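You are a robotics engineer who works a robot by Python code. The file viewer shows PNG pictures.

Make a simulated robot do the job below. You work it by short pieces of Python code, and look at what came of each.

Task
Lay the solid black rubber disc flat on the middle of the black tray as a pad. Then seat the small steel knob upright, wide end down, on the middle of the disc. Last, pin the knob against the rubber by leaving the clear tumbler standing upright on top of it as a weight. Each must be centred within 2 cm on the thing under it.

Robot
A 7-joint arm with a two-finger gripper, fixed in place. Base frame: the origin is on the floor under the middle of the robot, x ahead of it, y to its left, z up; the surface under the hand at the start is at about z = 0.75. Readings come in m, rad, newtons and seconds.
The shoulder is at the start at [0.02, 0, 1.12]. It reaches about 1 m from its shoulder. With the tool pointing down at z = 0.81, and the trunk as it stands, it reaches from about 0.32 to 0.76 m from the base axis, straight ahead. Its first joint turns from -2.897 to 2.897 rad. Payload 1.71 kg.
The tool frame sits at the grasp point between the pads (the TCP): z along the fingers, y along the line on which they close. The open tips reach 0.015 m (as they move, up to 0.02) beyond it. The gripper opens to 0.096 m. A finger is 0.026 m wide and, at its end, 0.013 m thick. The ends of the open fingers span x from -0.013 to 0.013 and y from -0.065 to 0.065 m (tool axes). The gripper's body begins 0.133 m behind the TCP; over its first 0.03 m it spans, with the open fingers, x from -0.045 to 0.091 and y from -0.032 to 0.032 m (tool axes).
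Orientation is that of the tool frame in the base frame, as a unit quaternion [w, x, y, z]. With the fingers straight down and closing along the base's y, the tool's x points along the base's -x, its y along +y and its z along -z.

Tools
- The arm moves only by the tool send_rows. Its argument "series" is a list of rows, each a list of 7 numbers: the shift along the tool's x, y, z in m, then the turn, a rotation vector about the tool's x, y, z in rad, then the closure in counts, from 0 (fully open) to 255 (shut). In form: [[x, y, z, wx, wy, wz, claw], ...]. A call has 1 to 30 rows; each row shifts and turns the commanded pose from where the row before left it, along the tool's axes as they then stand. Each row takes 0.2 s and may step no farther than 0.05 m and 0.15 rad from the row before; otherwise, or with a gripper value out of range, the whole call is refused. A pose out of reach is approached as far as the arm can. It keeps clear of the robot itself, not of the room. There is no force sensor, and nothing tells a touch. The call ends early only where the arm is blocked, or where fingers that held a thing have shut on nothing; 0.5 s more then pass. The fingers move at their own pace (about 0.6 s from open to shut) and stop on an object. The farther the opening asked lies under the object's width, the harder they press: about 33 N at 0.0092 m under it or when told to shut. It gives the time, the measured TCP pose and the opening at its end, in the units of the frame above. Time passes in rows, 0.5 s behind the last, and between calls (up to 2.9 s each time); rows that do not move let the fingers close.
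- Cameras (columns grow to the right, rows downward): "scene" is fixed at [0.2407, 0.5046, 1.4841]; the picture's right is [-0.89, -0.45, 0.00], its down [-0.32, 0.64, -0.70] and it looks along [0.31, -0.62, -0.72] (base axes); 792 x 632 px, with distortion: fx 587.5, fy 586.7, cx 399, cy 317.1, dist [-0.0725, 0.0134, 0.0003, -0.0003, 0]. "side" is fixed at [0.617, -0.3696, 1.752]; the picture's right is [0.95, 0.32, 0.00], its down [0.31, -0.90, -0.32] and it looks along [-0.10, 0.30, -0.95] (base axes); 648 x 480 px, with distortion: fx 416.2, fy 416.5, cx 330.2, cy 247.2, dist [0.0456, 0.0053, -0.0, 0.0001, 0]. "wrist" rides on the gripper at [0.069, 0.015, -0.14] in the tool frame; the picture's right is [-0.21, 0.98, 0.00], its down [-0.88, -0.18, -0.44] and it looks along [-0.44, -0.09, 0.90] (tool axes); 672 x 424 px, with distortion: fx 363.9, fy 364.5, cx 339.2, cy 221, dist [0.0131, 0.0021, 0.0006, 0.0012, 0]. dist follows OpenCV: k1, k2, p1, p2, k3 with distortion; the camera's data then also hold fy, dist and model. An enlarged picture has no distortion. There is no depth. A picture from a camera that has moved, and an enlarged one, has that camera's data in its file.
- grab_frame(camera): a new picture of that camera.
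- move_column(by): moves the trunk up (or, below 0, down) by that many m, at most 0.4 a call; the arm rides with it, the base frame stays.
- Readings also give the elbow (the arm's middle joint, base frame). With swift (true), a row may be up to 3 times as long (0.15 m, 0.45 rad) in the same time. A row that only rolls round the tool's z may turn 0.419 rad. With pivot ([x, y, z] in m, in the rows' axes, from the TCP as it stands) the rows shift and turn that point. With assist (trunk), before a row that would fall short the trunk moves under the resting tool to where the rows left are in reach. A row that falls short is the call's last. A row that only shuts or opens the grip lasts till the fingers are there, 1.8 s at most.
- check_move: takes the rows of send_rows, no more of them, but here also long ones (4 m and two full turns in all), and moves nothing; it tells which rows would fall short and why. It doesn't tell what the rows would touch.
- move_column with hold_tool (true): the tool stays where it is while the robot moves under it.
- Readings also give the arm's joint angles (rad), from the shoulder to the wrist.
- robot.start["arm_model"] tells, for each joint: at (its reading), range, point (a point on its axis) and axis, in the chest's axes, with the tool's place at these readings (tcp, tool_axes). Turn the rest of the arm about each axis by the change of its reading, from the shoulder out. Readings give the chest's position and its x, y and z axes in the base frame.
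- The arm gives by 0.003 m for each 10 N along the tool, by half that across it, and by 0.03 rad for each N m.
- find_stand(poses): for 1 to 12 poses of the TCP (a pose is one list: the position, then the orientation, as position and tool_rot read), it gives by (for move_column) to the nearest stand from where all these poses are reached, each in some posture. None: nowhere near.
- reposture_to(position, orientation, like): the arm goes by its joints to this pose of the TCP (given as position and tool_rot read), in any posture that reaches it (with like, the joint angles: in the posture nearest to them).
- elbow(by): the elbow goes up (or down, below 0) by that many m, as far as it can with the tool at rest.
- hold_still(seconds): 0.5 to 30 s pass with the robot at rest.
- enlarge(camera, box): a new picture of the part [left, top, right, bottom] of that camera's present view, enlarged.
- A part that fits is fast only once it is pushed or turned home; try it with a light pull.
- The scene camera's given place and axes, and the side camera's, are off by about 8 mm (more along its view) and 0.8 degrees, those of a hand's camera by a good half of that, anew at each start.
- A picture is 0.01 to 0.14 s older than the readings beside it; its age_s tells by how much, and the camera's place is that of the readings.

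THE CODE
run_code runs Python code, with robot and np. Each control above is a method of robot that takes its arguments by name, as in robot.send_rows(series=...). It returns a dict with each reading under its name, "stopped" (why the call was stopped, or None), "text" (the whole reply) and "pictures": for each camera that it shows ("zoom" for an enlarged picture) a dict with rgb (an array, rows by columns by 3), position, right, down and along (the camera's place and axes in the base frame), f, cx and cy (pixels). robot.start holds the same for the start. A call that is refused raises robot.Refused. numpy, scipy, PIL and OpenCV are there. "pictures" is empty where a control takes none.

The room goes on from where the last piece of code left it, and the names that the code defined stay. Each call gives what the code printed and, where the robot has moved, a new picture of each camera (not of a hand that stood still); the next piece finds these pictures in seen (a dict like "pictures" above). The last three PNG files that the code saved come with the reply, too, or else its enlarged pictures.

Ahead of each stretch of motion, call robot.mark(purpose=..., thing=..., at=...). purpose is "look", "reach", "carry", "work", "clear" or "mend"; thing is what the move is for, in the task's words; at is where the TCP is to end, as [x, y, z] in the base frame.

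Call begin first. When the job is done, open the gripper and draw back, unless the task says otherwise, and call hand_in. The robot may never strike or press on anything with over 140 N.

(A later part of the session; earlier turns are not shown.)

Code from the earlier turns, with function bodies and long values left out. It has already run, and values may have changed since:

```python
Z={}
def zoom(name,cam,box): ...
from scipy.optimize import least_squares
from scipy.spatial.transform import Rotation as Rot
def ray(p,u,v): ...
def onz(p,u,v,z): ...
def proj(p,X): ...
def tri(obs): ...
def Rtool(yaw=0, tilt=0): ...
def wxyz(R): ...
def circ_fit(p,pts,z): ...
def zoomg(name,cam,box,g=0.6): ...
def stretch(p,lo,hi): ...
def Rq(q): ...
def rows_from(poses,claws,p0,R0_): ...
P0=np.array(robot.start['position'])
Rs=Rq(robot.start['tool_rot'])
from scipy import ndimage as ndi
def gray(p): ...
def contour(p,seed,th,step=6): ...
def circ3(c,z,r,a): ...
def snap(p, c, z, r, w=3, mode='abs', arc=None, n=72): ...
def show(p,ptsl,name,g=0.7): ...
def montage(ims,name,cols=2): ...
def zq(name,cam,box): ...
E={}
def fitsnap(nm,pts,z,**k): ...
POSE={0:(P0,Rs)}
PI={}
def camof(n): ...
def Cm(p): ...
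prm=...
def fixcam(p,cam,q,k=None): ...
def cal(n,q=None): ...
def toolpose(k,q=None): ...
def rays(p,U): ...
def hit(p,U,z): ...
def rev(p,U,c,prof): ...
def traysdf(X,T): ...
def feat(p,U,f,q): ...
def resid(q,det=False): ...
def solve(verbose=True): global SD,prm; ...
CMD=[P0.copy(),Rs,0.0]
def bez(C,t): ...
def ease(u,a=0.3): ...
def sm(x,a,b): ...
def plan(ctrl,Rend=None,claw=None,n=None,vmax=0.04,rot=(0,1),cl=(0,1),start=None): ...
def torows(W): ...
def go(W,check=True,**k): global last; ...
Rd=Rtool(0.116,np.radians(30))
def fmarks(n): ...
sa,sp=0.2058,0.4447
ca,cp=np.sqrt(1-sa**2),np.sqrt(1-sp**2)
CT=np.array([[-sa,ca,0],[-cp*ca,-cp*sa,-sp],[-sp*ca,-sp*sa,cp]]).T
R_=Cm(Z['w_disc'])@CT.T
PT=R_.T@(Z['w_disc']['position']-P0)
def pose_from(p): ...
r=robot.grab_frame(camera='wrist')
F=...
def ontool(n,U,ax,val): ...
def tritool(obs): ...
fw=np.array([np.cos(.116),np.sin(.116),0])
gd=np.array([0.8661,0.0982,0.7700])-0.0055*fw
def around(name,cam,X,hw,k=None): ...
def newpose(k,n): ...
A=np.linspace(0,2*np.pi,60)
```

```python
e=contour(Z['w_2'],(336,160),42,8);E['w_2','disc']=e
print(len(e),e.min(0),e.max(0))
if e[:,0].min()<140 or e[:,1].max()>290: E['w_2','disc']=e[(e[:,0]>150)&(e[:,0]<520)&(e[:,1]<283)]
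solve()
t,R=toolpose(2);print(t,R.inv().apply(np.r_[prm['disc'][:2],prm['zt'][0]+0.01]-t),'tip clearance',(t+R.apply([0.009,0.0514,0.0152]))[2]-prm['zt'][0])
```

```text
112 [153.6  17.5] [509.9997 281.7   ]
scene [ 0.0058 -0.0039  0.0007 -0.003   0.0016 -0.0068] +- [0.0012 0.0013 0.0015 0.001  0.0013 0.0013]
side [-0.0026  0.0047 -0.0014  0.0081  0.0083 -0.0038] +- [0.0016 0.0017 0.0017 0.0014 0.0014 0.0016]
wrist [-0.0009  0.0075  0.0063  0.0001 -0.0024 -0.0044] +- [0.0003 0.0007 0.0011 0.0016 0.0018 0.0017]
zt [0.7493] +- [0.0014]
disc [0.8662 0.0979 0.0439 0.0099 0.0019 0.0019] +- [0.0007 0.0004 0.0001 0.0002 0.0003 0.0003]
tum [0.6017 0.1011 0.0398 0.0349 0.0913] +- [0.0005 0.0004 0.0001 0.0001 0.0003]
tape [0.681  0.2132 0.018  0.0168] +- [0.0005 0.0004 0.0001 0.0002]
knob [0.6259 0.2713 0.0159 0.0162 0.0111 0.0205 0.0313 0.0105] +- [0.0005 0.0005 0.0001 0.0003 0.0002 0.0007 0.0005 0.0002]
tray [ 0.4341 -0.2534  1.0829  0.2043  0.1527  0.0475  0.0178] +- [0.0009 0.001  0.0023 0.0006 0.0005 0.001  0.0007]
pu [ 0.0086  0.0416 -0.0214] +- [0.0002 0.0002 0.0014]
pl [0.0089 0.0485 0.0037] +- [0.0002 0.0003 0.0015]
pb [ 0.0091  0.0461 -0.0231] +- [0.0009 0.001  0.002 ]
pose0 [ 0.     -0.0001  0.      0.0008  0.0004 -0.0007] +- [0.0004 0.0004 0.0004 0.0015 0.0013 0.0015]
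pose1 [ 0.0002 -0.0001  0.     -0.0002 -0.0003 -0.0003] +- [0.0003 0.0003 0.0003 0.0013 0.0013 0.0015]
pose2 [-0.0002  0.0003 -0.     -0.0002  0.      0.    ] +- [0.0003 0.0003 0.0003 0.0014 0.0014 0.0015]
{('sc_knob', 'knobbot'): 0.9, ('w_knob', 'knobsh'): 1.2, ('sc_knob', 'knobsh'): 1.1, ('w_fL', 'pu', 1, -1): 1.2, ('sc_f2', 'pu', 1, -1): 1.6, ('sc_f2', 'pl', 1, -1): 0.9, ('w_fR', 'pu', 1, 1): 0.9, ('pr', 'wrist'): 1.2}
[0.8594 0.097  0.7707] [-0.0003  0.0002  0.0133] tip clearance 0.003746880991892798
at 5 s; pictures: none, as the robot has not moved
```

```python
gd=CMD[0]+[0,0,-0.0017]
robot.mark(purpose='reach',thing='black rubber disc',at=[float(v) for v in gd])
go([(gd,Rd,0),(gd,Rd,30),(gd,Rd,70)]);
around('w_3','wrist',gd,190,3);around('sc_3','scene',gd,60,3);around('si_3','side',gd,50,3);newpose(3,'w_3')
for n,o in(('w_3','a.png'),('sc_3','b.png')):
    show(Z[n],[proj(cal(n),circ3(prm['disc'][:2],prm['zt'][0]+prm['disc'][3],prm['disc'][2],A))],o,0.55)
```

```text
time: 5.8
position: [0.8596, 0.0984, 0.7694]
tool_rot: [0.254, -0.057, 0.965, 0.017]
grip_width: 0.0877
joint angles: [-0.152, 1.368, -0.098, 0.801, 0.175, 0.443, -0.094]
elbow: [0.4192, 0.0556, 1.1621]
joints allow a turn about the tool's z of: [3.316, -3.316]
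trunk travel left (down, up): [-0.199, 0.187]
chest position: [0.0182, -0.0004, 1.119]
chest axes: [[0.9999, 0.0003, -0.0166], [-0.0003, 1.0, 0.0], [0.0166, 0.0, 0.9999]]
stopped None rows 3
cmd [0.8606 0.0976 0.7683] err [-0.001   0.0008  0.0011] rot err [0.0028 0.009  0.003 ]
rest pose [0.8604 0.0975 0.77  ] err [-0.0003 -0.      0.0017] [ 0.0031  0.0078 -0.0004]
at 6 s; pictures: scene, wrist, side, a.png, b.png
```

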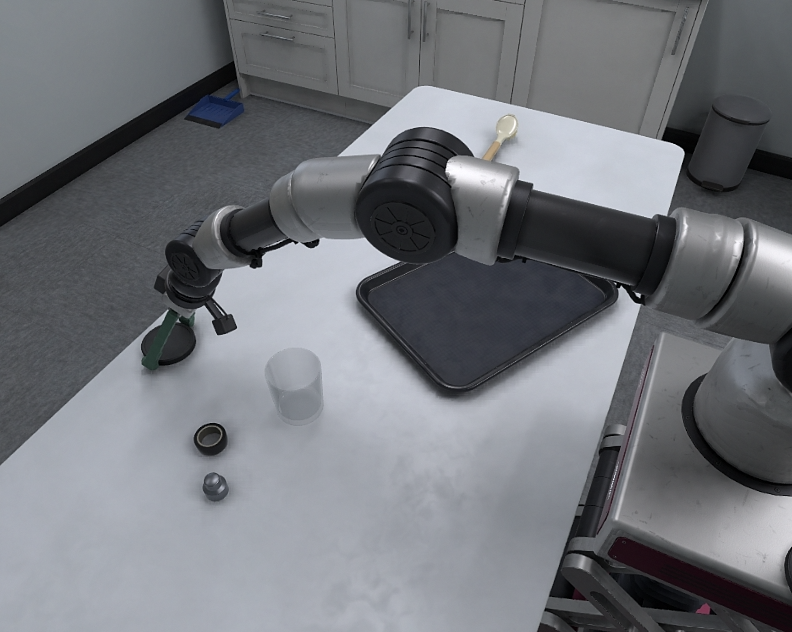

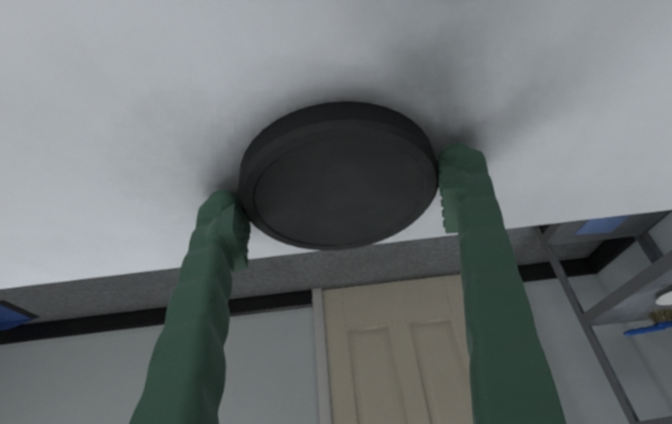

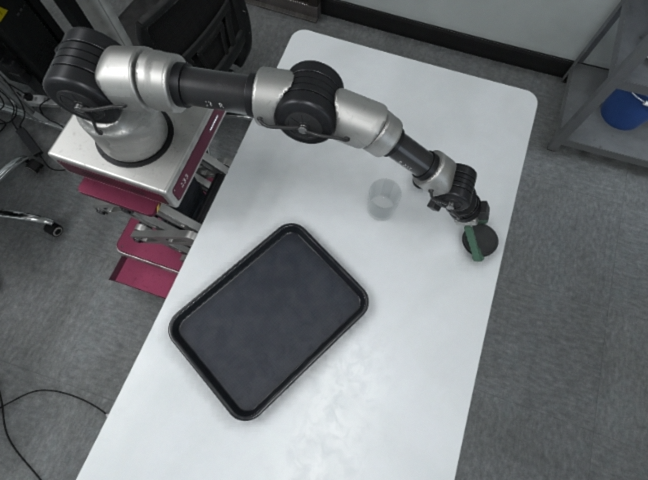

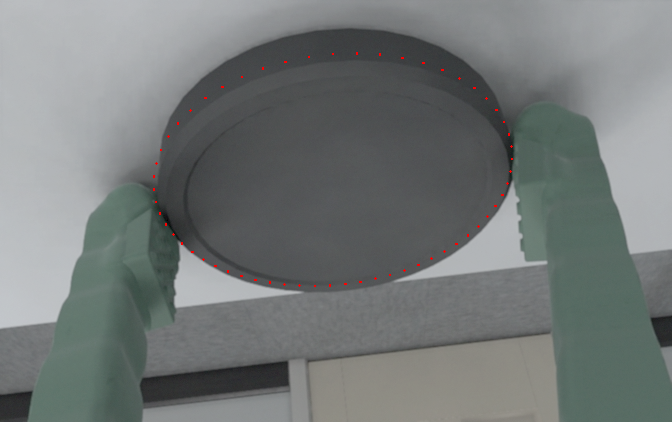

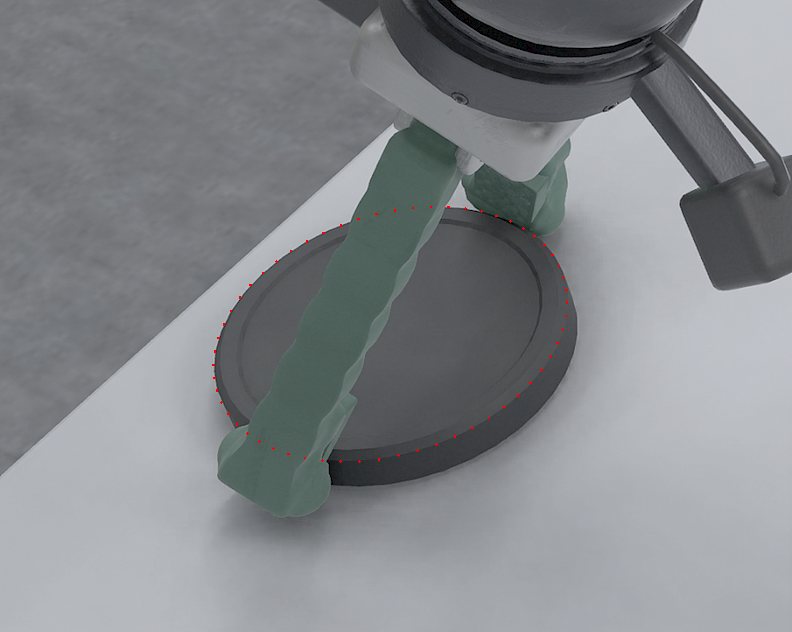

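```python
TC=prm['tray'][:2].copy()
yawT=np.arctan2(TC[1],TC[0]-0.02);fT=np.array([np.cos(yawT),np.sin(yawT),0])
pd=np.r_[TC,0.773]-0.0065*fT
robot.mark(purpose='carry',thing='black rubber disc',at=[float(v) for v in pd])
go(plan([gd+[0,0,0.012],gd+[-0.012,-0.006,0.028]],n=4));
around('w_4','wrist',CMD[0],190,4);around('sc_4','scene',CMD[0],60,4);newpose(4,'w_4')
show(Z['w_4'],[],'a.png',0.55);show(Z['sc_4'],[],'b.png',0.55);
```

```text
time: 7.0
position: [0.8474, 0.0918, 0.7967]
tool_rot: [0.254, -0.057, 0.965, 0.017]
grip_width: 0.0877
joint angles: [-0.147, 1.265, -0.086, 0.948, 0.175, 0.401, -0.115]
elbow: [0.411, 0.0545, 1.2011]
joints allow a turn about the tool's z of: [3.491, -3.491]
trunk travel left (down, up): [-0.199, 0.187]
chest position: [0.0184, -0.0004, 1.119]
chest axes: [[0.9999, 0.0003, -0.0168], [-0.0003, 1.0, 0.0], [0.0168, 0.0, 0.9999]]
stopped None rows 4
cmd [0.8486 0.0916 0.7963] err [-0.0012  0.0002  0.0004] rot err [0.0028 0.009  0.003 ]
rest pose [0.8461 0.0915 0.7964] err [-0.0025 -0.      0.0001] [ 0.0015  0.0094 -0.0007]
at 7 s; pictures: scene, wrist, side, a.png, b.png
```

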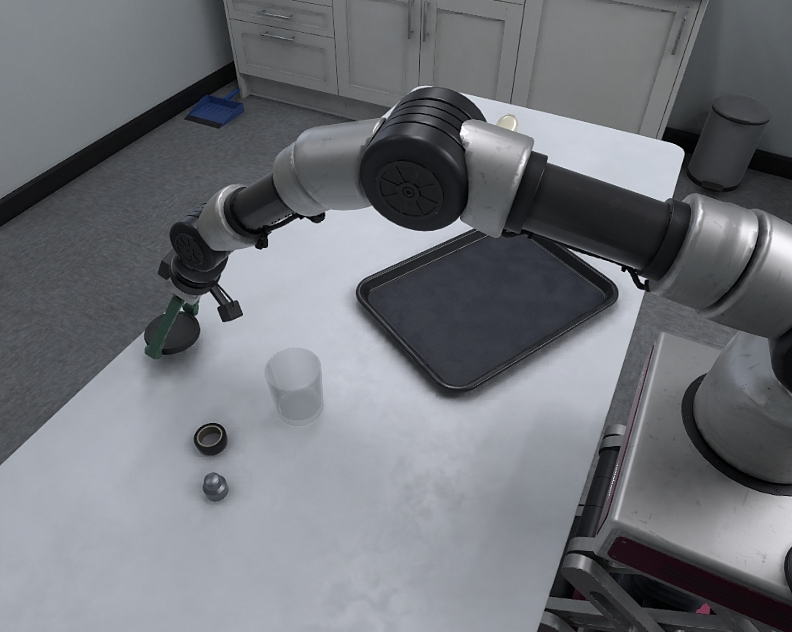

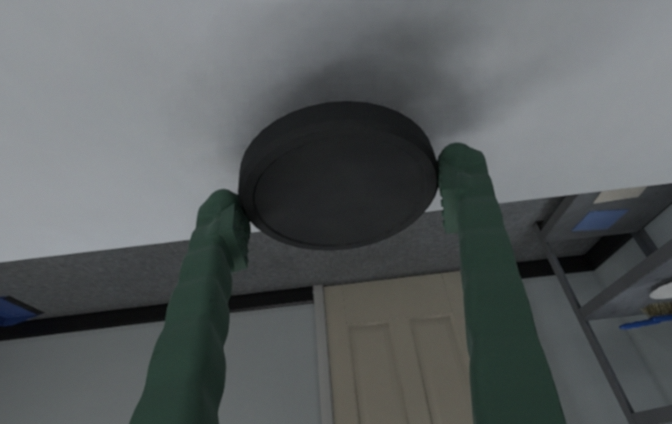

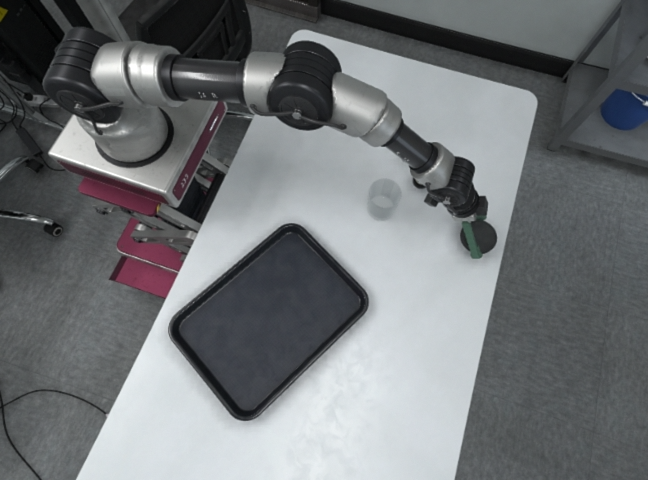

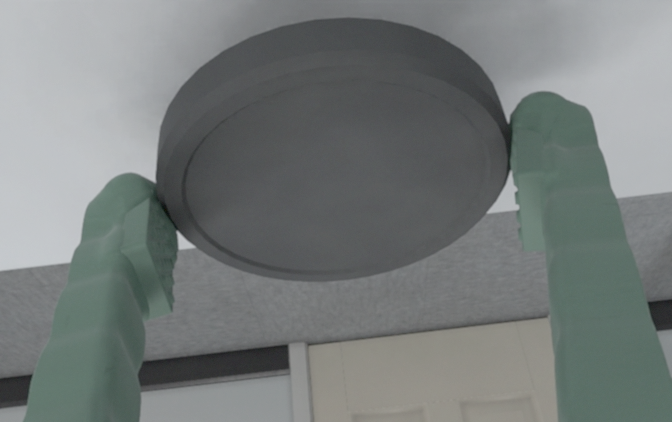

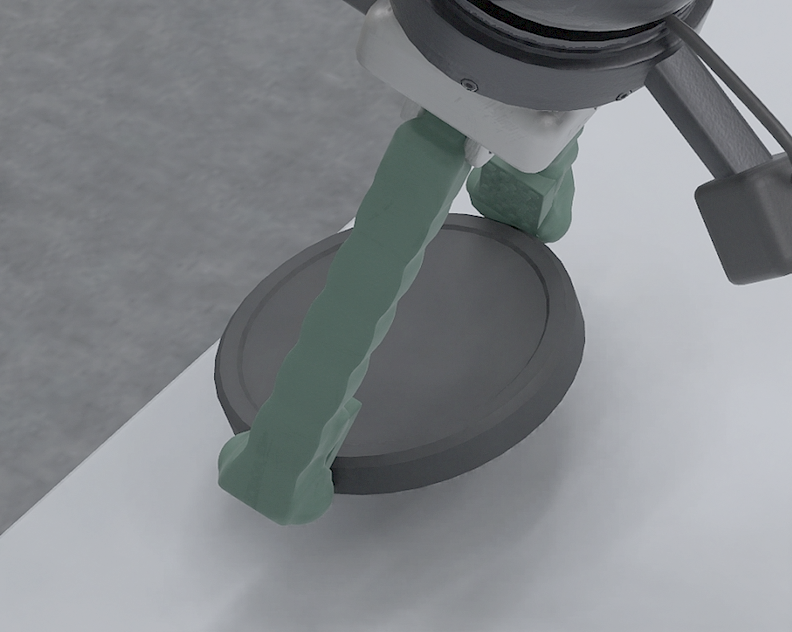

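```python
def ridge(p,a,b,n=14,w=4):
    g=ndi.gaussian_filter(gray(p),0.7);a=np.array(a,float);b=np.array(b,float);t=(b-a)/np.linalg.norm(b-a);nn=np.array([t[1],-t[0]]);out=[]
    for k in np.linspace(0,1,n):
        u=a+(b-a)*k;s=np.arange(-w,w+.01,0.1);v=0
        for j in range(-5,6):
            q=u+s[:,None]*nn+j*t;v=v+ndi.map_coordinates(g,[q[:,1],q[:,0]],order=3)
        out.append(u+s[v.argmax()]*nn)
    return np.array(out)
FL={'sc_tray':np.vstack([ridge(Z['sc_tray'],(100,281),(420,127)),ridge(Z['sc_tray'],(495,136),(705,284))]),
'si_tray':np.vstack([ridge(Z['si_tray'],(140,239),(345,61),w=3),ridge(Z['si_tray'],(398,62),(510,181),w=3),ridge(Z['si_tray'],(510,232),(298,427),w=3)]),
'w_tray':ridge(Z['w_tray'],(10,305),(195,346))}
def fr(a):
    o=[]
    for n,U in FL.items():
        p=cal(n);X,t=hit(p,U,a[0]);T=prm['tray'].copy();T[3:6]-=a[1];o.append(traysdf(X,T)*p['f']/t)
    return np.concatenate(o)
r=least_squares(fr,[0.753,0.02],loss='soft_l1');print(r.x,np.sqrt(np.mean(r.fun**2)))
Rp=Rtool(yawT,np.radians(30))
hov=pd+[0,0,0.018]
W=plan([CMD[0]+[-0.04,-0.06,0.075],hov+[0.10,0.05,0.07],hov+[0,0,0.06],hov],Rp,rot=(0.1,0.85),vmax=0.04)
for w in W: print(w[0],'cam',w[0]+w[1].apply([0.091,0,-0.15]))
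go(W);
```

```text
[0.7507 0.0195] 2.1755451385693942
[0.8463 0.0883 0.8001] cam [0.6936 0.0705 0.8845]
[0.8383 0.0783 0.8092] cam [0.6855 0.0605 0.8936]
[0.8231 0.0619 0.8198] cam [0.6701 0.0459 0.9042]
[0.8015 0.0406 0.8295] cam [0.6481 0.0288 0.9139]
[0.7753 0.0162 0.8375] cam [0.6216 0.0108 0.9219]
[ 0.7468 -0.0092  0.8435] cam [ 0.593  -0.0065  0.9279]
[ 0.7176 -0.0344  0.8478] cam [ 0.5642 -0.0224  0.9322]
[ 0.6879 -0.0593  0.8507] cam [ 0.5357 -0.0371  0.9351]
[ 0.6579 -0.0839  0.8525] cam [ 0.5076 -0.0511  0.9369]
[ 0.6276 -0.1081  0.8533] cam [ 0.48   -0.065   0.9377]
[ 0.597  -0.1321  0.853 ] cam [ 0.4526 -0.0791  0.9374]
[ 0.5662 -0.1556  0.8515] cam [ 0.4253 -0.0939  0.9359]
[ 0.5351 -0.1787  0.8487] cam [ 0.3977 -0.1096  0.9331]
[ 0.5039 -0.201   0.844 ] cam [ 0.3696 -0.1262  0.9284]
[ 0.4745 -0.2213  0.8367] cam [ 0.3423 -0.1427  0.9211]
[ 0.4496 -0.2375  0.8257] cam [ 0.3184 -0.1573  0.9101]
[ 0.4336 -0.2472  0.8103] cam [ 0.3024 -0.1669  0.8947]
[ 0.4289 -0.2498  0.7961] cam [ 0.2977 -0.1696  0.8805]
[ 0.4286 -0.25    0.791 ] cam [ 0.2974 -0.1697  0.8754]
time: 11.2
position: [0.427, -0.2477, 0.7919]
tool_rot: [0.247, 0.263, 0.93, -0.07]
grip_width: 0.0877
joint angles: [0.618, 0.841, 0.047, 2.386, 0.009, -0.618, -0.052]
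elbow: [0.2855, -0.1868, 1.3592]
joints allow a turn about the tool's z of: [4.887, -4.887]
trunk travel left (down, up): [-0.199, 0.187]
chest position: [0.0182, -0.0004, 1.1192]
chest axes: [[0.9999, -0.0001, -0.0166], [0.0001, 1.0, 0.0], [0.0166, 0.0, 0.9999]]
stopped None rows 19
cmd [ 0.4286 -0.25    0.791 ] err [-0.0016  0.0023  0.0009] rot err [ 0.002   0.0038 -0.0022]
at 11 s; pictures: scene, wrist, side
```

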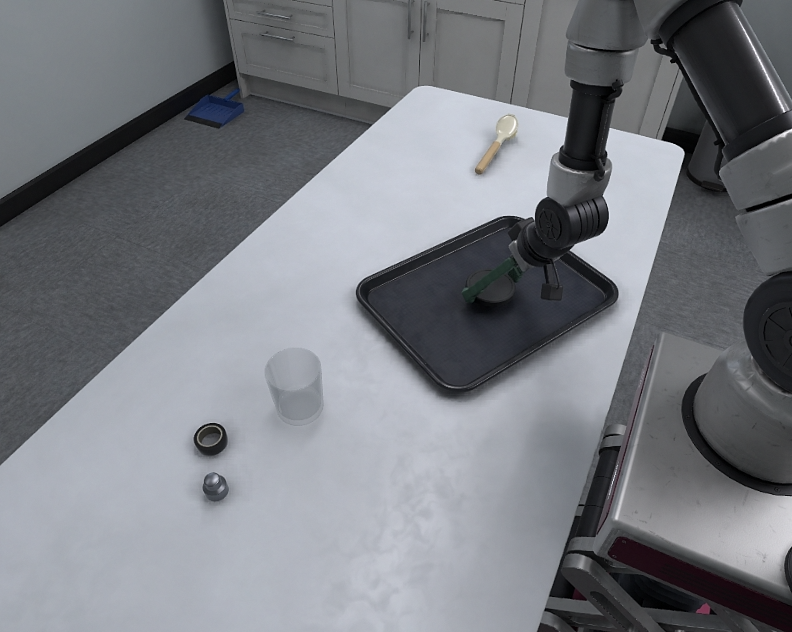

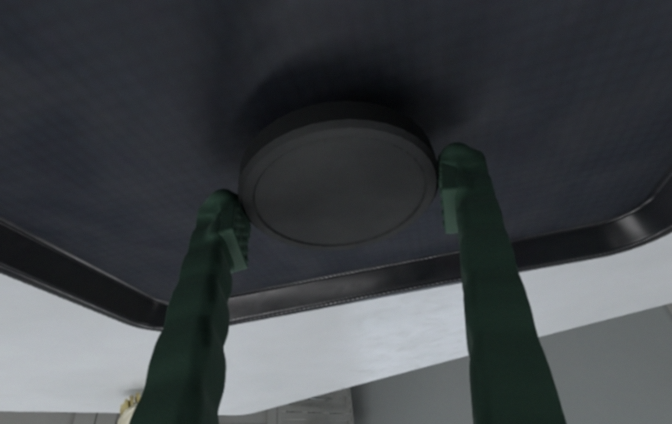

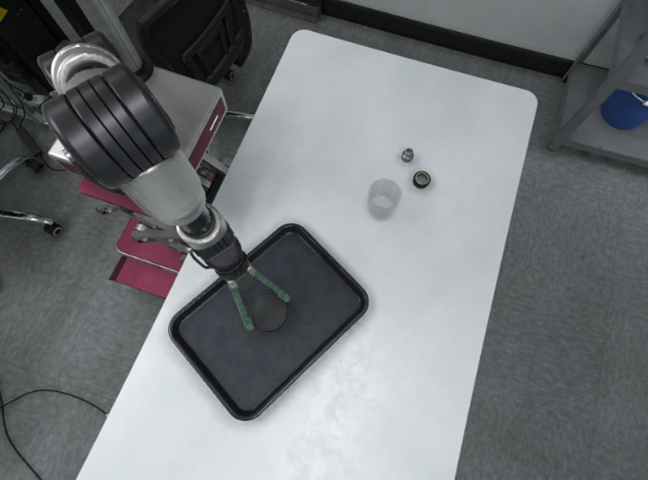

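```python
zq('w_5','wrist',[0,0,672,424]);PI['w_5']=5;around('sc_5','scene',CMD[0],60,5);around('si_5','side',CMD[0],50,5);newpose(5,'w_5')
t3,R3=toolpose(3);t5,R5=toolpose(5)
ring=t5+R5.apply(R3.inv().apply(circ3(prm['disc'][:2],prm['zt'][0]+prm['disc'][3],prm['disc'][2],A)-np.array([0.8597,0.0978,0.7694])))
def trayline(z,inset,n=300):
    T=prm['tray'];a=np.linspace(0,2*np.pi,n);pts=[]
    hx,hy,rr=T[3]-T[5],T[4]-T[5],T[5]-inset
    for x in np.linspace(-hx,hx,30): pts+=[(x,hy+rr),(x,-hy-rr)]
    for y in np.linspace(-hy,hy,20): pts+=[(hx+rr,y),(-hx-rr,y)]
    for b in np.linspace(0.01,2*np.pi,24): pts.append((np.sign(np.cos(b))*hx+rr*np.cos(b),np.sign(np.sin(b))*hy+rr*np.sin(b)))
    pts=np.array(pts);c,s=np.cos(T[2]),np.sin(T[2]);return np.c_[T[:2]+pts@np.array([[c,s],[-s,c]]),np.full(len(pts),z)]
def front(p,X): return X[(X-p['position'])@p['along']>0.05]
for n,o in(('w_5','a.png'),('sc_5','b.png'),('si_5','c.png')):
    p=cal(n);show(Z[n],[proj(p,ring),proj(p,front(p,trayline(0.7671,0))),proj(p,front(p,trayline(0.7515,0.0195)))],o,0.5)
print(ring.mean(0),TC)
```

```text
rest pose [ 0.4247 -0.2503  0.7918] err [-0.0039 -0.0003  0.0008] [-0.0005  0.0039 -0.0006]
[ 0.4305 -0.2547  0.7817] [ 0.4341 -0.2534]
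at 11 s; pictures: a.png, b.png, c.png
```

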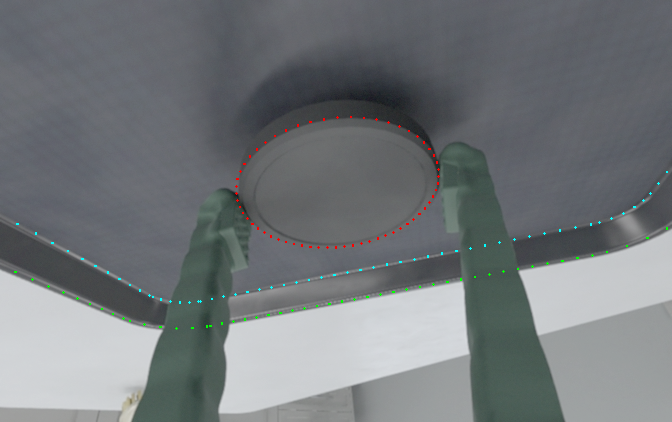

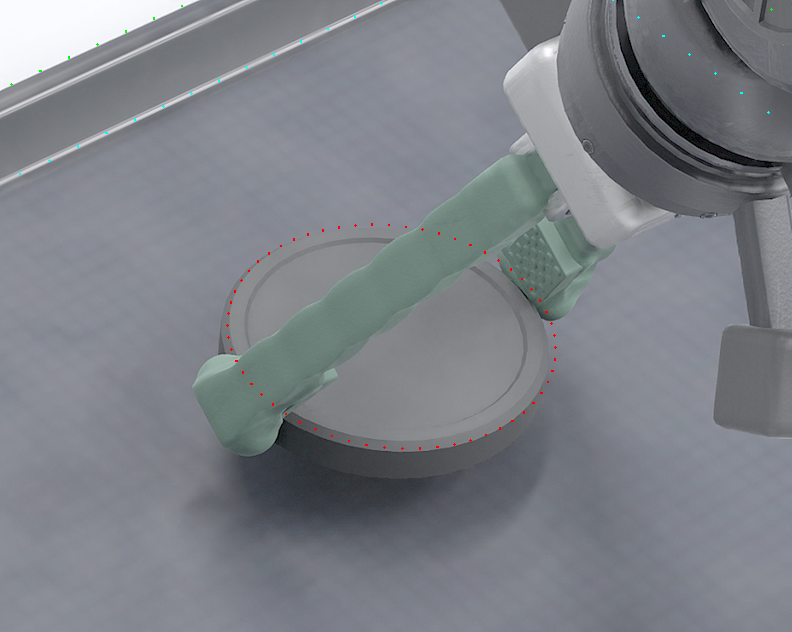

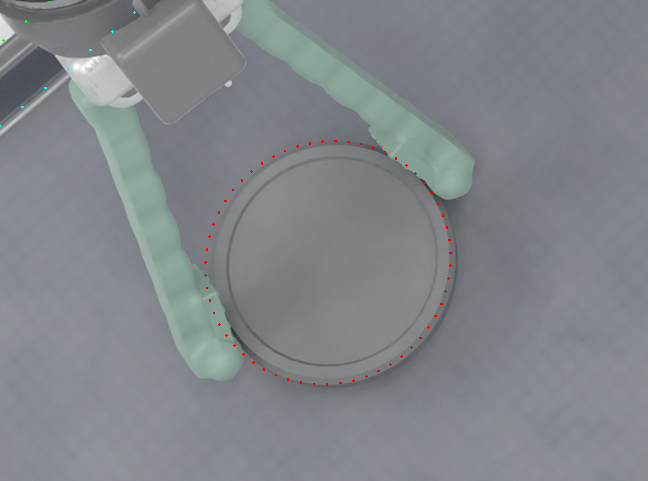

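```python
pd=np.array([CMD[0][0]+0.002,CMD[0][1]+0.0008,0.7708])
robot.mark(purpose='carry',thing='black rubber disc',at=[float(v) for v in pd])
go(plan([pd],n=5));
zq('w_6','wrist',[150,60,530,300]);PI['w_6']=6;around('sc_6','scene',CMD[0],60,6);around('si_6','side',CMD[0],50,6);newpose(6,'w_6')
for n,o in(('w_6','a.png'),('sc_6','b.png'),('si_6','c.png')):
    p=cal(n);show(Z[n],[proj(p,circ3(TC,0.7515+0.0099,0.0439,A))],o,0.5)
```

```text
time: 12.5
position: [0.4295, -0.2486, 0.7731]
tool_rot: [0.249, 0.262, 0.93, -0.07]
grip_width: 0.0877
joint angles: [0.611, 0.901, 0.045, 2.361, 0.01, -0.654, -0.051]
elbow: [0.297, -0.1947, 1.3382]
joints allow a turn about the tool's z of: [4.887, -4.887]
trunk travel left (down, up): [-0.199, 0.187]
chest position: [0.0181, -0.0004, 1.1193]
chest axes: [[0.9999, -0.0001, -0.0165], [0.0001, 1.0, 0.0], [0.0165, 0.0, 0.9999]]
stopped None rows 5
cmd [ 0.4306 -0.2492  0.7708] err [-0.0011  0.0006  0.0023] rot err [ 0.0005  0.0003 -0.    ]
rest pose [ 0.4277 -0.2497  0.7713] err [-0.0028 -0.0005  0.0005] [-0.0001  0.0014  0.    ]
at 13 s; pictures: scene, wrist, side, a.png, b.png, c.png
```

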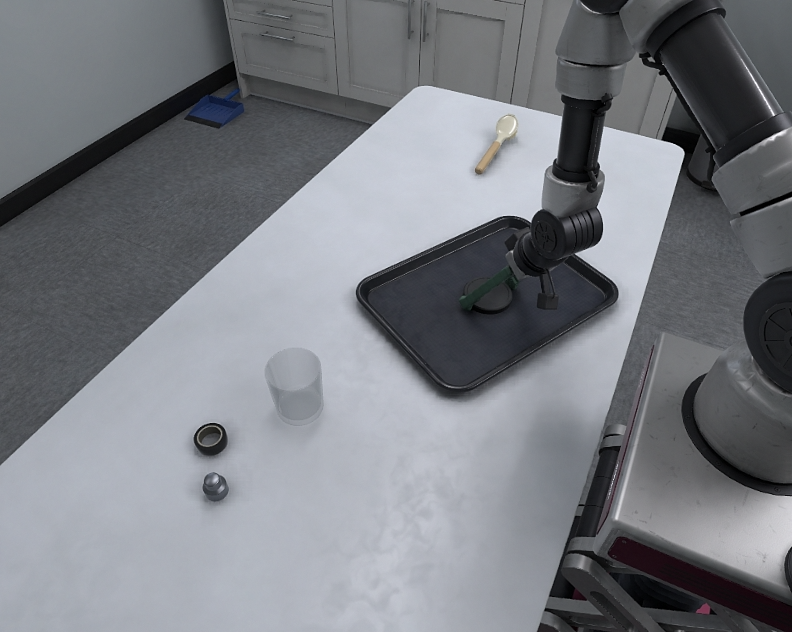

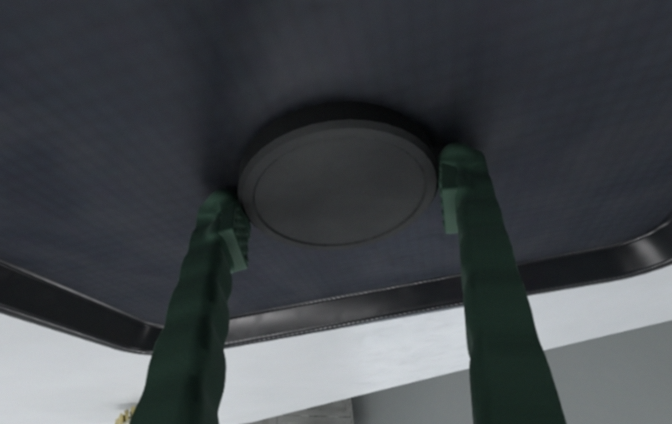

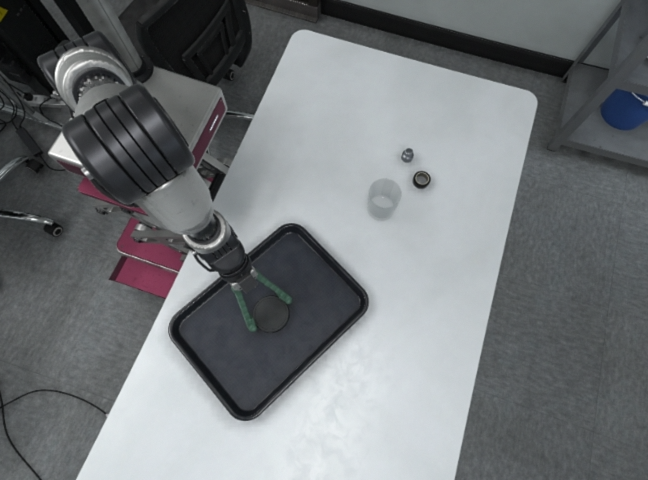

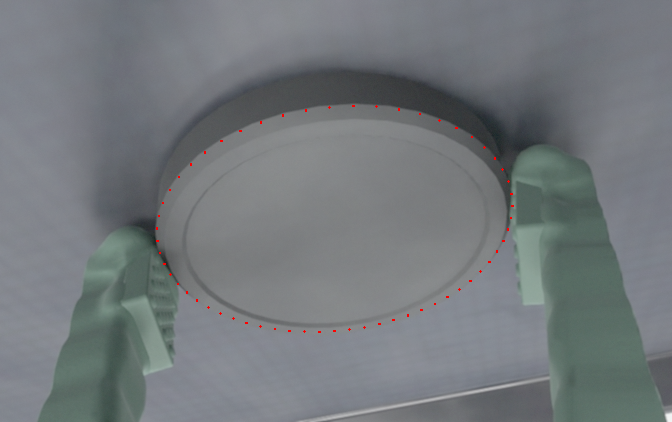

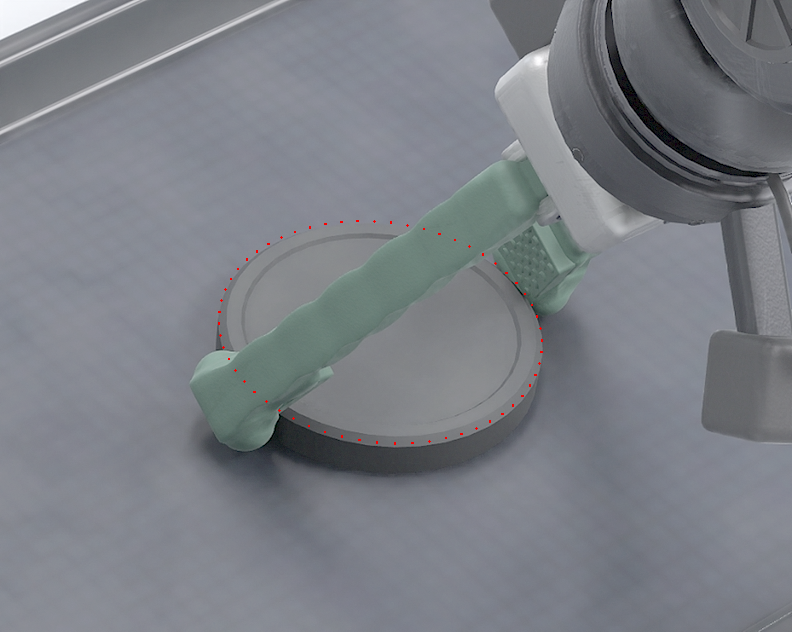

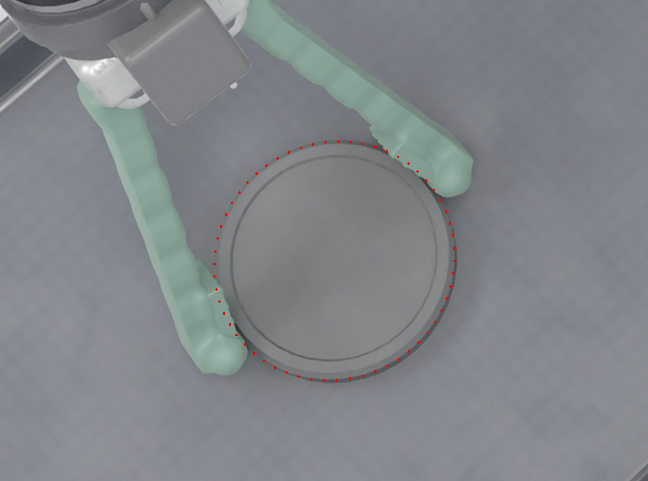

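```python
up=pd+[0,0,0.03]-0.004*fT
robot.mark(purpose='clear',thing='black rubber disc',at=[float(v) for v in up])
W=[(pd,Rp,0)];W+=plan([up],n=3,start=W[-1])
go(W)
KC=prm['knob'][:2].copy();Rk=Rtool(0.12,0)
gk=np.r_[KC,0.7725];hk=gk+[0,0,0.05]
W=plan([up+[0.0,0.04,0.16],hk+[-0.05,-0.08,0.16],hk+[0,0,0.11],hk],Rk,claw=105,rot=(0.03,0.8),cl=(0.3,0.8),vmax=0.047)
for w in W: print(w[0],round(w[2]),'to tumbler',round(float(np.linalg.norm(w[0][:2]-prm['tum'][:2])),3))
if last['grip_width']>0.094 and last['stopped'] is None:
    robot.mark(purpose='reach',thing='small steel knob',at=[float(v) for v in gk])
    go(W)
```

```text
time: 14.6
position: [0.4255, -0.2466, 0.7997]
tool_rot: [0.248, 0.263, 0.93, -0.069]
grip_width: 0.096
joint angles: [0.614, 0.815, 0.047, 2.402, 0.009, -0.609, -0.047]
elbow: [0.2831, -0.1841, 1.3691]
joints allow a turn about the tool's z of: [4.887, -4.887]
trunk travel left (down, up): [-0.199, 0.187]
chest position: [0.0182, -0.0004, 1.1192]
chest axes: [[0.9999, -0.0001, -0.0166], [0.0001, 1.0, 0.0], [0.0166, 0.0, 0.9999]]
stopped None rows 4
cmd [ 0.4272 -0.2471  0.8008] err [-0.0017  0.0005 -0.0011] rot err [ 0.0034  0.0014 -0.0015]
[ 0.4272 -0.2454  0.8069] 0 to tumbler 0.388
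[ 0.4284 -0.2382  0.8236] 0 to tumbler 0.381
[ 0.4324 -0.2219  0.8468] 0 to tumbler 0.365
[ 0.4403 -0.1952  0.8709] 0 to tumbler 0.337
[ 0.4517 -0.1603  0.8923] 0 to tumbler 0.301
[ 0.4652 -0.1212  0.9094] 0 to tumbler 0.261
[ 0.4797 -0.0807  0.9224] 5 to tumbler 0.219
[ 0.4949 -0.0395  0.932 ] 15 to tumbler 0.177
[0.5107 0.002  0.9386] 29 to tumbler 0.134
[0.5269 0.0438 0.9424] 45 to tumbler 0.094
[0.5436 0.0855 0.9433] 62 to tumbler 0.06
[0.5605 0.1271 0.9408] 77 to tumbler 0.049
[0.5778 0.168  0.9342] 91 to tumbler 0.071
[0.595  0.2073 0.9215] 100 to tumbler 0.106
[0.6103 0.2406 0.9007] 105 to tumbler 0.14
[0.6207 0.2617 0.8728] 105 to tumbler 0.162
[0.625  0.2696 0.8461] 105 to tumbler 0.17
[0.6259 0.2712 0.8284] 105 to tumbler 0.172
[0.6259 0.2713 0.8225] 105 to tumbler 0.172
time: 19.2
position: [0.6248, 0.2718, 0.8211]
tool_rot: [-0.001, -0.059, 0.998, 0.002]
grip_width: 0.0559
joint angles: [-0.529, 1.065, -0.185, 1.241, 0.213, 0.843, 0.18]
elbow: [0.3424, 0.1782, 1.2827]
joints allow a turn about the tool's z of: [3.142, -3.84]
trunk travel left (down, up): [-0.199, 0.187]
chest position: [0.0184, -0.0003, 1.1192]
chest axes: [[0.9999, -0.0001, -0.0168], [0.0001, 1.0, 0.0], [0.0168, 0.0, 0.9999]]
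stopped None rows 19
cmd [0.6259 0.2713 0.8225] err [-0.0011  0.0005 -0.0014] rot err [ 0.0039  0.0022 -0.0019]
at 19 s; pictures: scene, wrist, side
```

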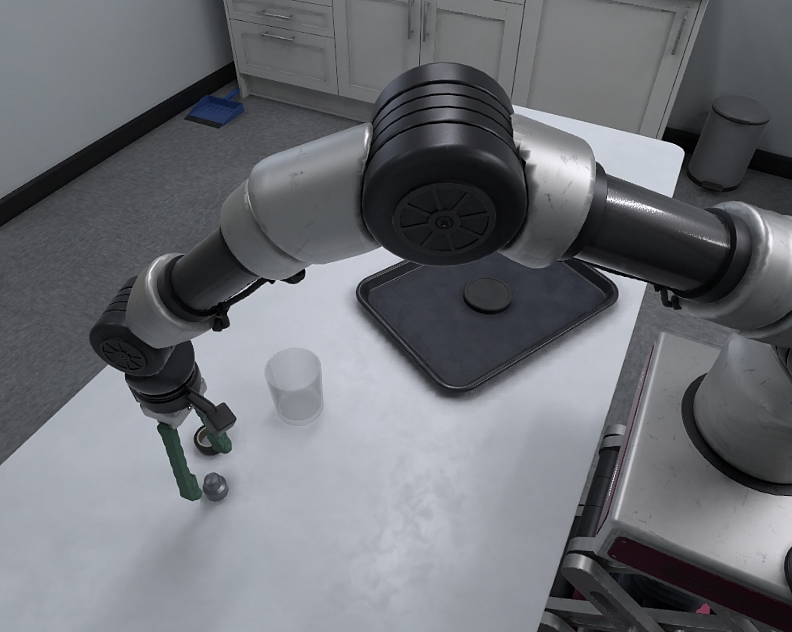

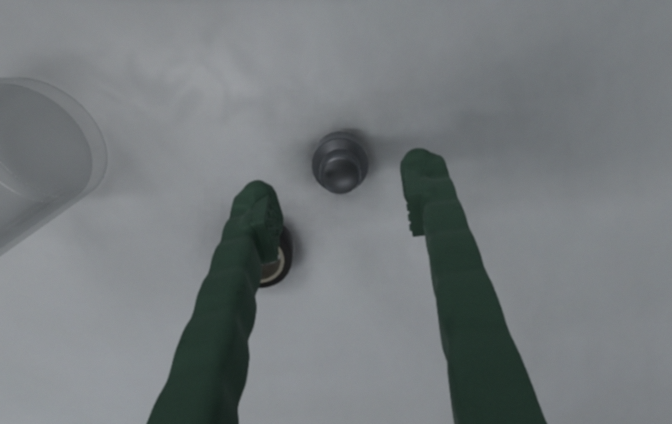

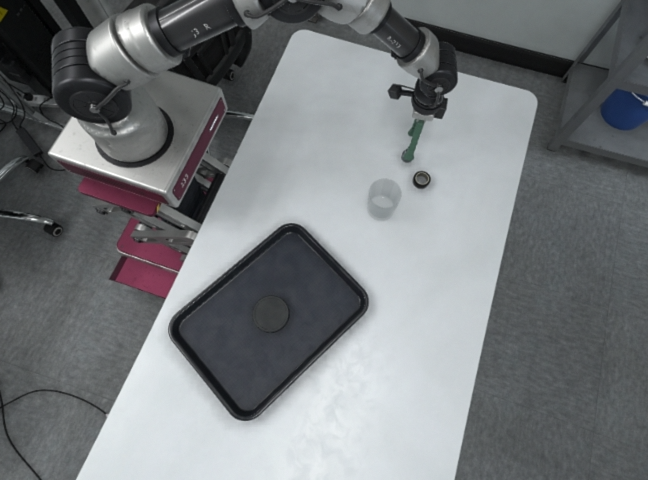

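```python
around('w_7','wrist',np.r_[KC,0.765],70,7);newpose(7,'w_7')
around('sc_d7','scene',np.r_[TC,0.76],50);around('si_d7','side',np.r_[TC,0.76],45)
K=prm['knob'];zt=prm['zt'][0];p=cal('w_7')
show(Z['w_7'],[proj(p,circ3(KC,zt,K[2],A)),proj(p,circ3(KC,zt+K[3],K[2],A)),proj(p,circ3(KC,zt+K[6],K[7],A))],'a.png',0.6)
for n,o in(('sc_d7','b.png'),('si_d7','c.png')):
    p=cal(n);show(Z[n],[proj(p,circ3(TC,0.7515+0.0099,0.0439,A))],o,0.5)
```

```text
rest pose [0.6249 0.2693 0.8212] err [-0.001  -0.002  -0.0013] [ 0.0017  0.0028 -0.0027]
at 19 s; pictures: a.png, b.png, c.png
```

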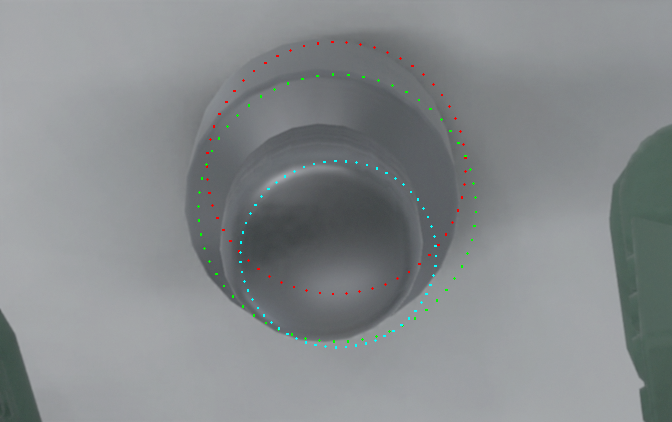

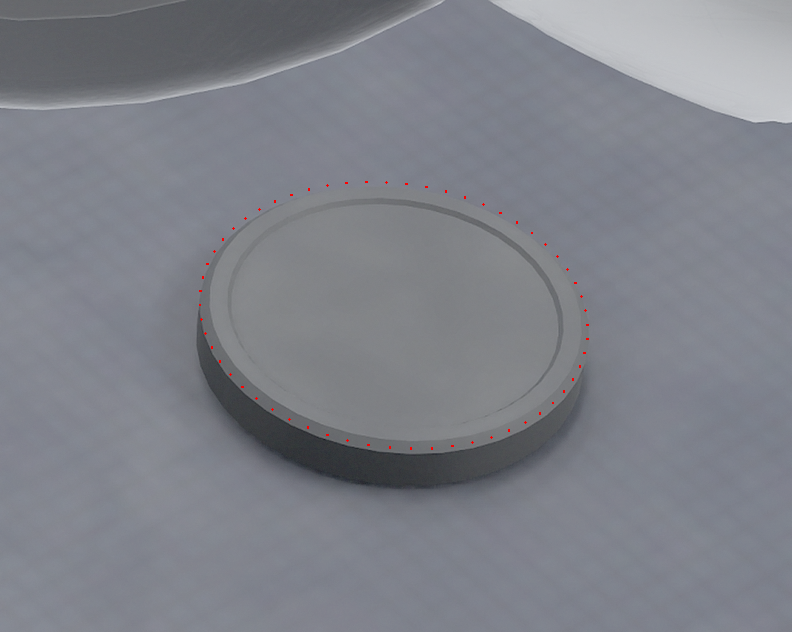

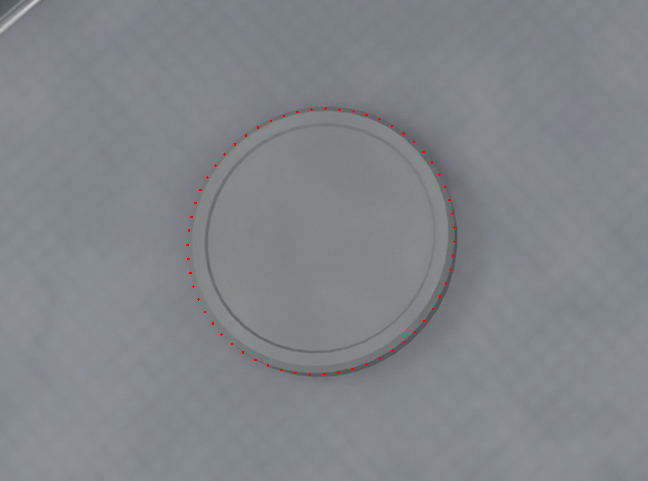

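```python
gk=np.array([CMD[0][0]+0.0003,CMD[0][1],0.7737])
robot.mark(purpose='reach',thing='small steel knob',at=[float(v) for v in gk])
W=plan([gk],n=5);W+=[(gk,Rk,150),(gk,Rk,210)]
go(W)
around('w_8','wrist',np.r_[KC,0.765],100,8);newpose(8,'w_8');around('sc_8','scene',np.r_[KC,0.77],50,8)
for n,o in(('w_8','a.png'),('sc_8','b.png')):
    p=cal(n);show(Z[n],[proj(p,circ3(KC,zt,K[2],A)),proj(p,circ3(KC,zt+K[3],K[2],A)),proj(p,circ3(KC,zt+K[6],K[7],A))],o,0.6)
```

```text
time: 21.4
position: [0.6241, 0.271, 0.7745]
tool_rot: [0.002, -0.059, 0.998, -0.001]
grip_width: 0.0321
joint angles: [-0.527, 1.143, -0.176, 1.227, 0.216, 0.771, 0.183]
elbow: [0.3524, 0.1856, 1.2512]
joints allow a turn about the tool's z of: [3.142, -3.84]
trunk travel left (down, up): [-0.199, 0.187]
chest position: [0.0184, -0.0004, 1.1192]
chest axes: [[0.9999, -0.0001, -0.0168], [0.0001, 1.0, 0.0], [0.0168, 0.0, 0.9999]]
stopped None rows 7
cmd [0.6262 0.2713 0.7737] err [-0.0021 -0.0003  0.0008] rot err [-0.0018 -0.0041 -0.0019]
rest pose [0.6244 0.2713 0.7752] err [-0.0018 -0.      0.0015] [ 0.0003 -0.0041 -0.0022]
at 21 s; pictures: scene, wrist, side, a.png, b.png
```

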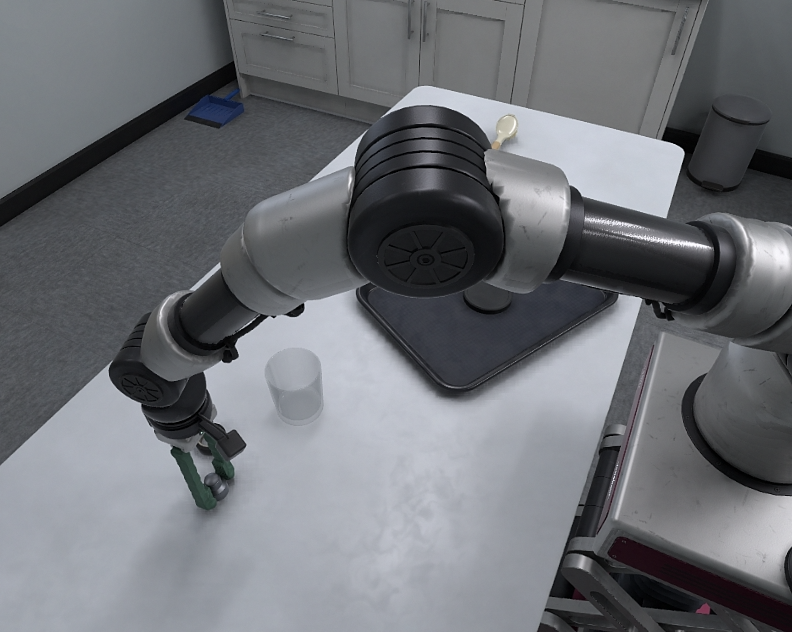

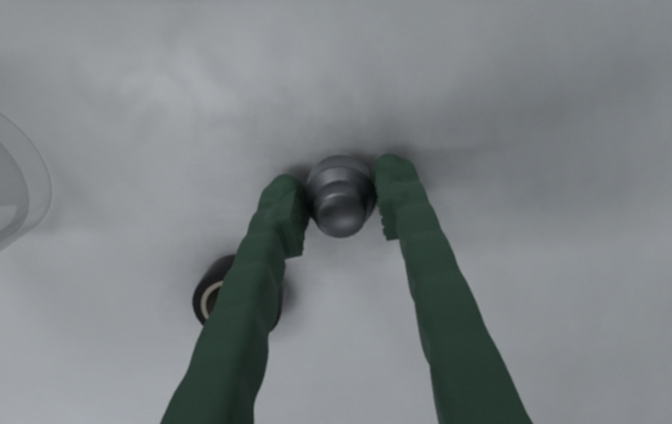

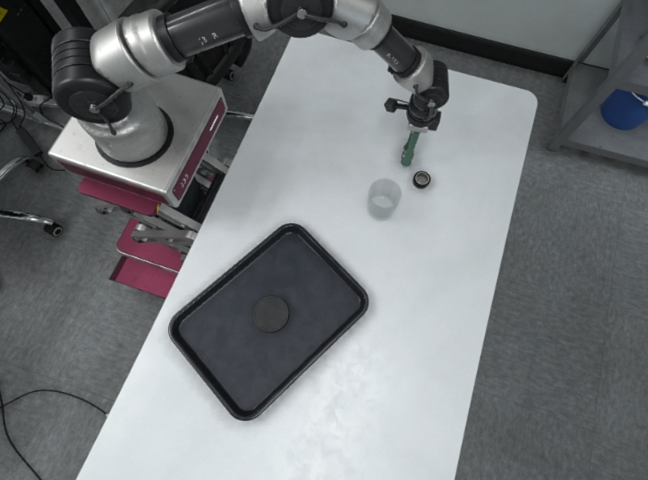

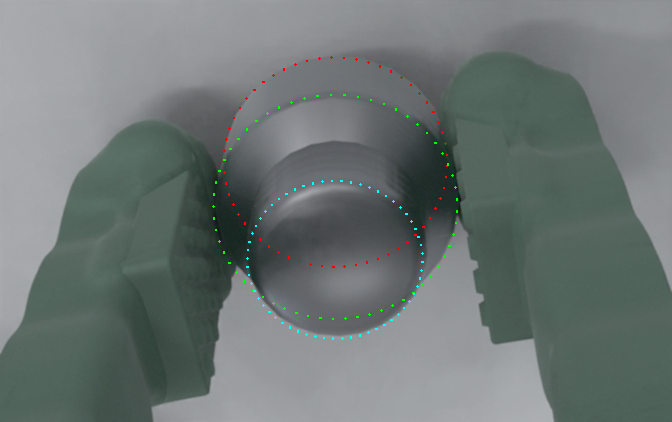

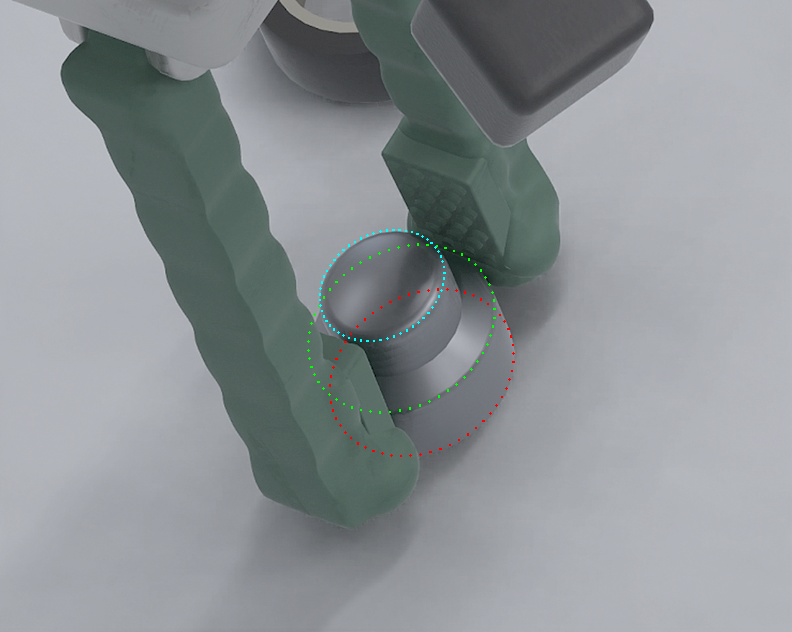

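```python
DC=np.array([0.4344,-0.2531]);Rk2=Rtool(-0.45,0);f2=np.array([np.cos(-.45),np.sin(-.45),0])
pk=np.r_[DC,0.787]-0.0015*f2+[0.002,0,0];hk2=pk+[0,0,0.018]
W=plan([gk+[0,0,0.10],gk+[-0.10,-0.03,0.16],hk2+[0.02,0.14,0.11],hk2+[0,0,0.07],hk2],Rk2,rot=(0.15,0.85),vmax=0.045)
for w in W: print(w[0],round(w[2]),'to tumbler',round(float(np.linalg.norm(w[0][:2]-prm['tum'][:2])),3))
robot.mark(purpose='carry',thing='small steel knob',at=[float(v) for v in pk])
go(W)
around('w_9','wrist',CMD[0]-[0,0,0.02],150,9);newpose(9,'w_9');around('sc_9','scene',np.r_[DC,0.78],50,9);around('si_9','side',np.r_[DC,0.78],45,9)
for n,o in(('w_9','a.png'),('sc_9','b.png'),('si_9','c.png')):
    t,R=toolpose(9);kb=t+R.apply([-0.0015,0,0.0255])
    p=cal(n);show(Z[n],[proj(p,circ3(kb,kb[2],K[2],A)),proj(p,circ3(kb,kb[2]+K[3],K[2],A)),proj(p,circ3(kb,kb[2]+K[6],K[7],A)),proj(p,circ3(DC,0.7507+0.0099,0.0439,A))],o,0.5)
print(kb)
```

```text
[0.6261 0.2712 0.78  ] 210 to tumbler 0.172
[0.6239 0.2702 0.7978] 210 to tumbler 0.171
[0.6155 0.2641 0.8241] 210 to tumbler 0.164
[0.5991 0.2464 0.8512] 210 to tumbler 0.145
[0.5787 0.2163 0.872 ] 210 to tumbler 0.118
[0.5588 0.1793 0.8856] 210 to tumbler 0.089
[0.5408 0.1396 0.8938] 210 to tumbler 0.072
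[0.5246 0.0985 0.8984] 210 to tumbler 0.077
[0.5098 0.0566 0.9002] 210 to tumbler 0.102
[0.4964 0.0142 0.8998] 210 to tumbler 0.136
[ 0.4841 -0.0284  0.8973] 210 to tumbler 0.175
[ 0.4727 -0.0711  0.8927] 210 to tumbler 0.215
[ 0.4624 -0.1138  0.8859] 210 to tumbler 0.256
[ 0.453  -0.1559  0.8763] 210 to tumbler 0.297
[ 0.4451 -0.1948  0.8633] 210 to tumbler 0.335
[ 0.4393 -0.2264  0.8466] 210 to tumbler 0.366
[ 0.436  -0.246   0.8272] 210 to tumbler 0.385
[ 0.4351 -0.252   0.8108] 210 to tumbler 0.39
[ 0.435  -0.2524  0.805 ] 210 to tumbler 0.391
time: 25.6
position: [0.4333, -0.2542, 0.8057]
tool_rot: [0.0, 0.224, 0.975, -0.001]
grip_width: 0.0321
joint angles: [0.431, 0.808, -0.175, 1.984, 0.372, 0.367, -0.449]
elbow: [0.3011, -0.1397, 1.3705]
joints allow a turn about the tool's z of: [4.189, -3.84]
trunk travel left (down, up): [-0.199, 0.187]
chest position: [0.0184, -0.0006, 1.1189]
chest axes: [[0.9999, -0.0001, -0.0168], [0.0001, 1.0, 0.0002], [0.0168, -0.0002, 0.9999]]
stopped None rows 19
cmd [ 0.435  -0.2524  0.805 ] err [-0.0017 -0.0018  0.0007] rot err [-0.0019  0.0004 -0.0016]
rest pose [ 0.4331 -0.2542  0.8059] err [-0.0019 -0.0018  0.0009] [-0.0011  0.0037 -0.0017]
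[ 0.4344 -0.2549  0.7804]
at 26 s; pictures: scene, wrist, side, a.png, b.png, c.png
```

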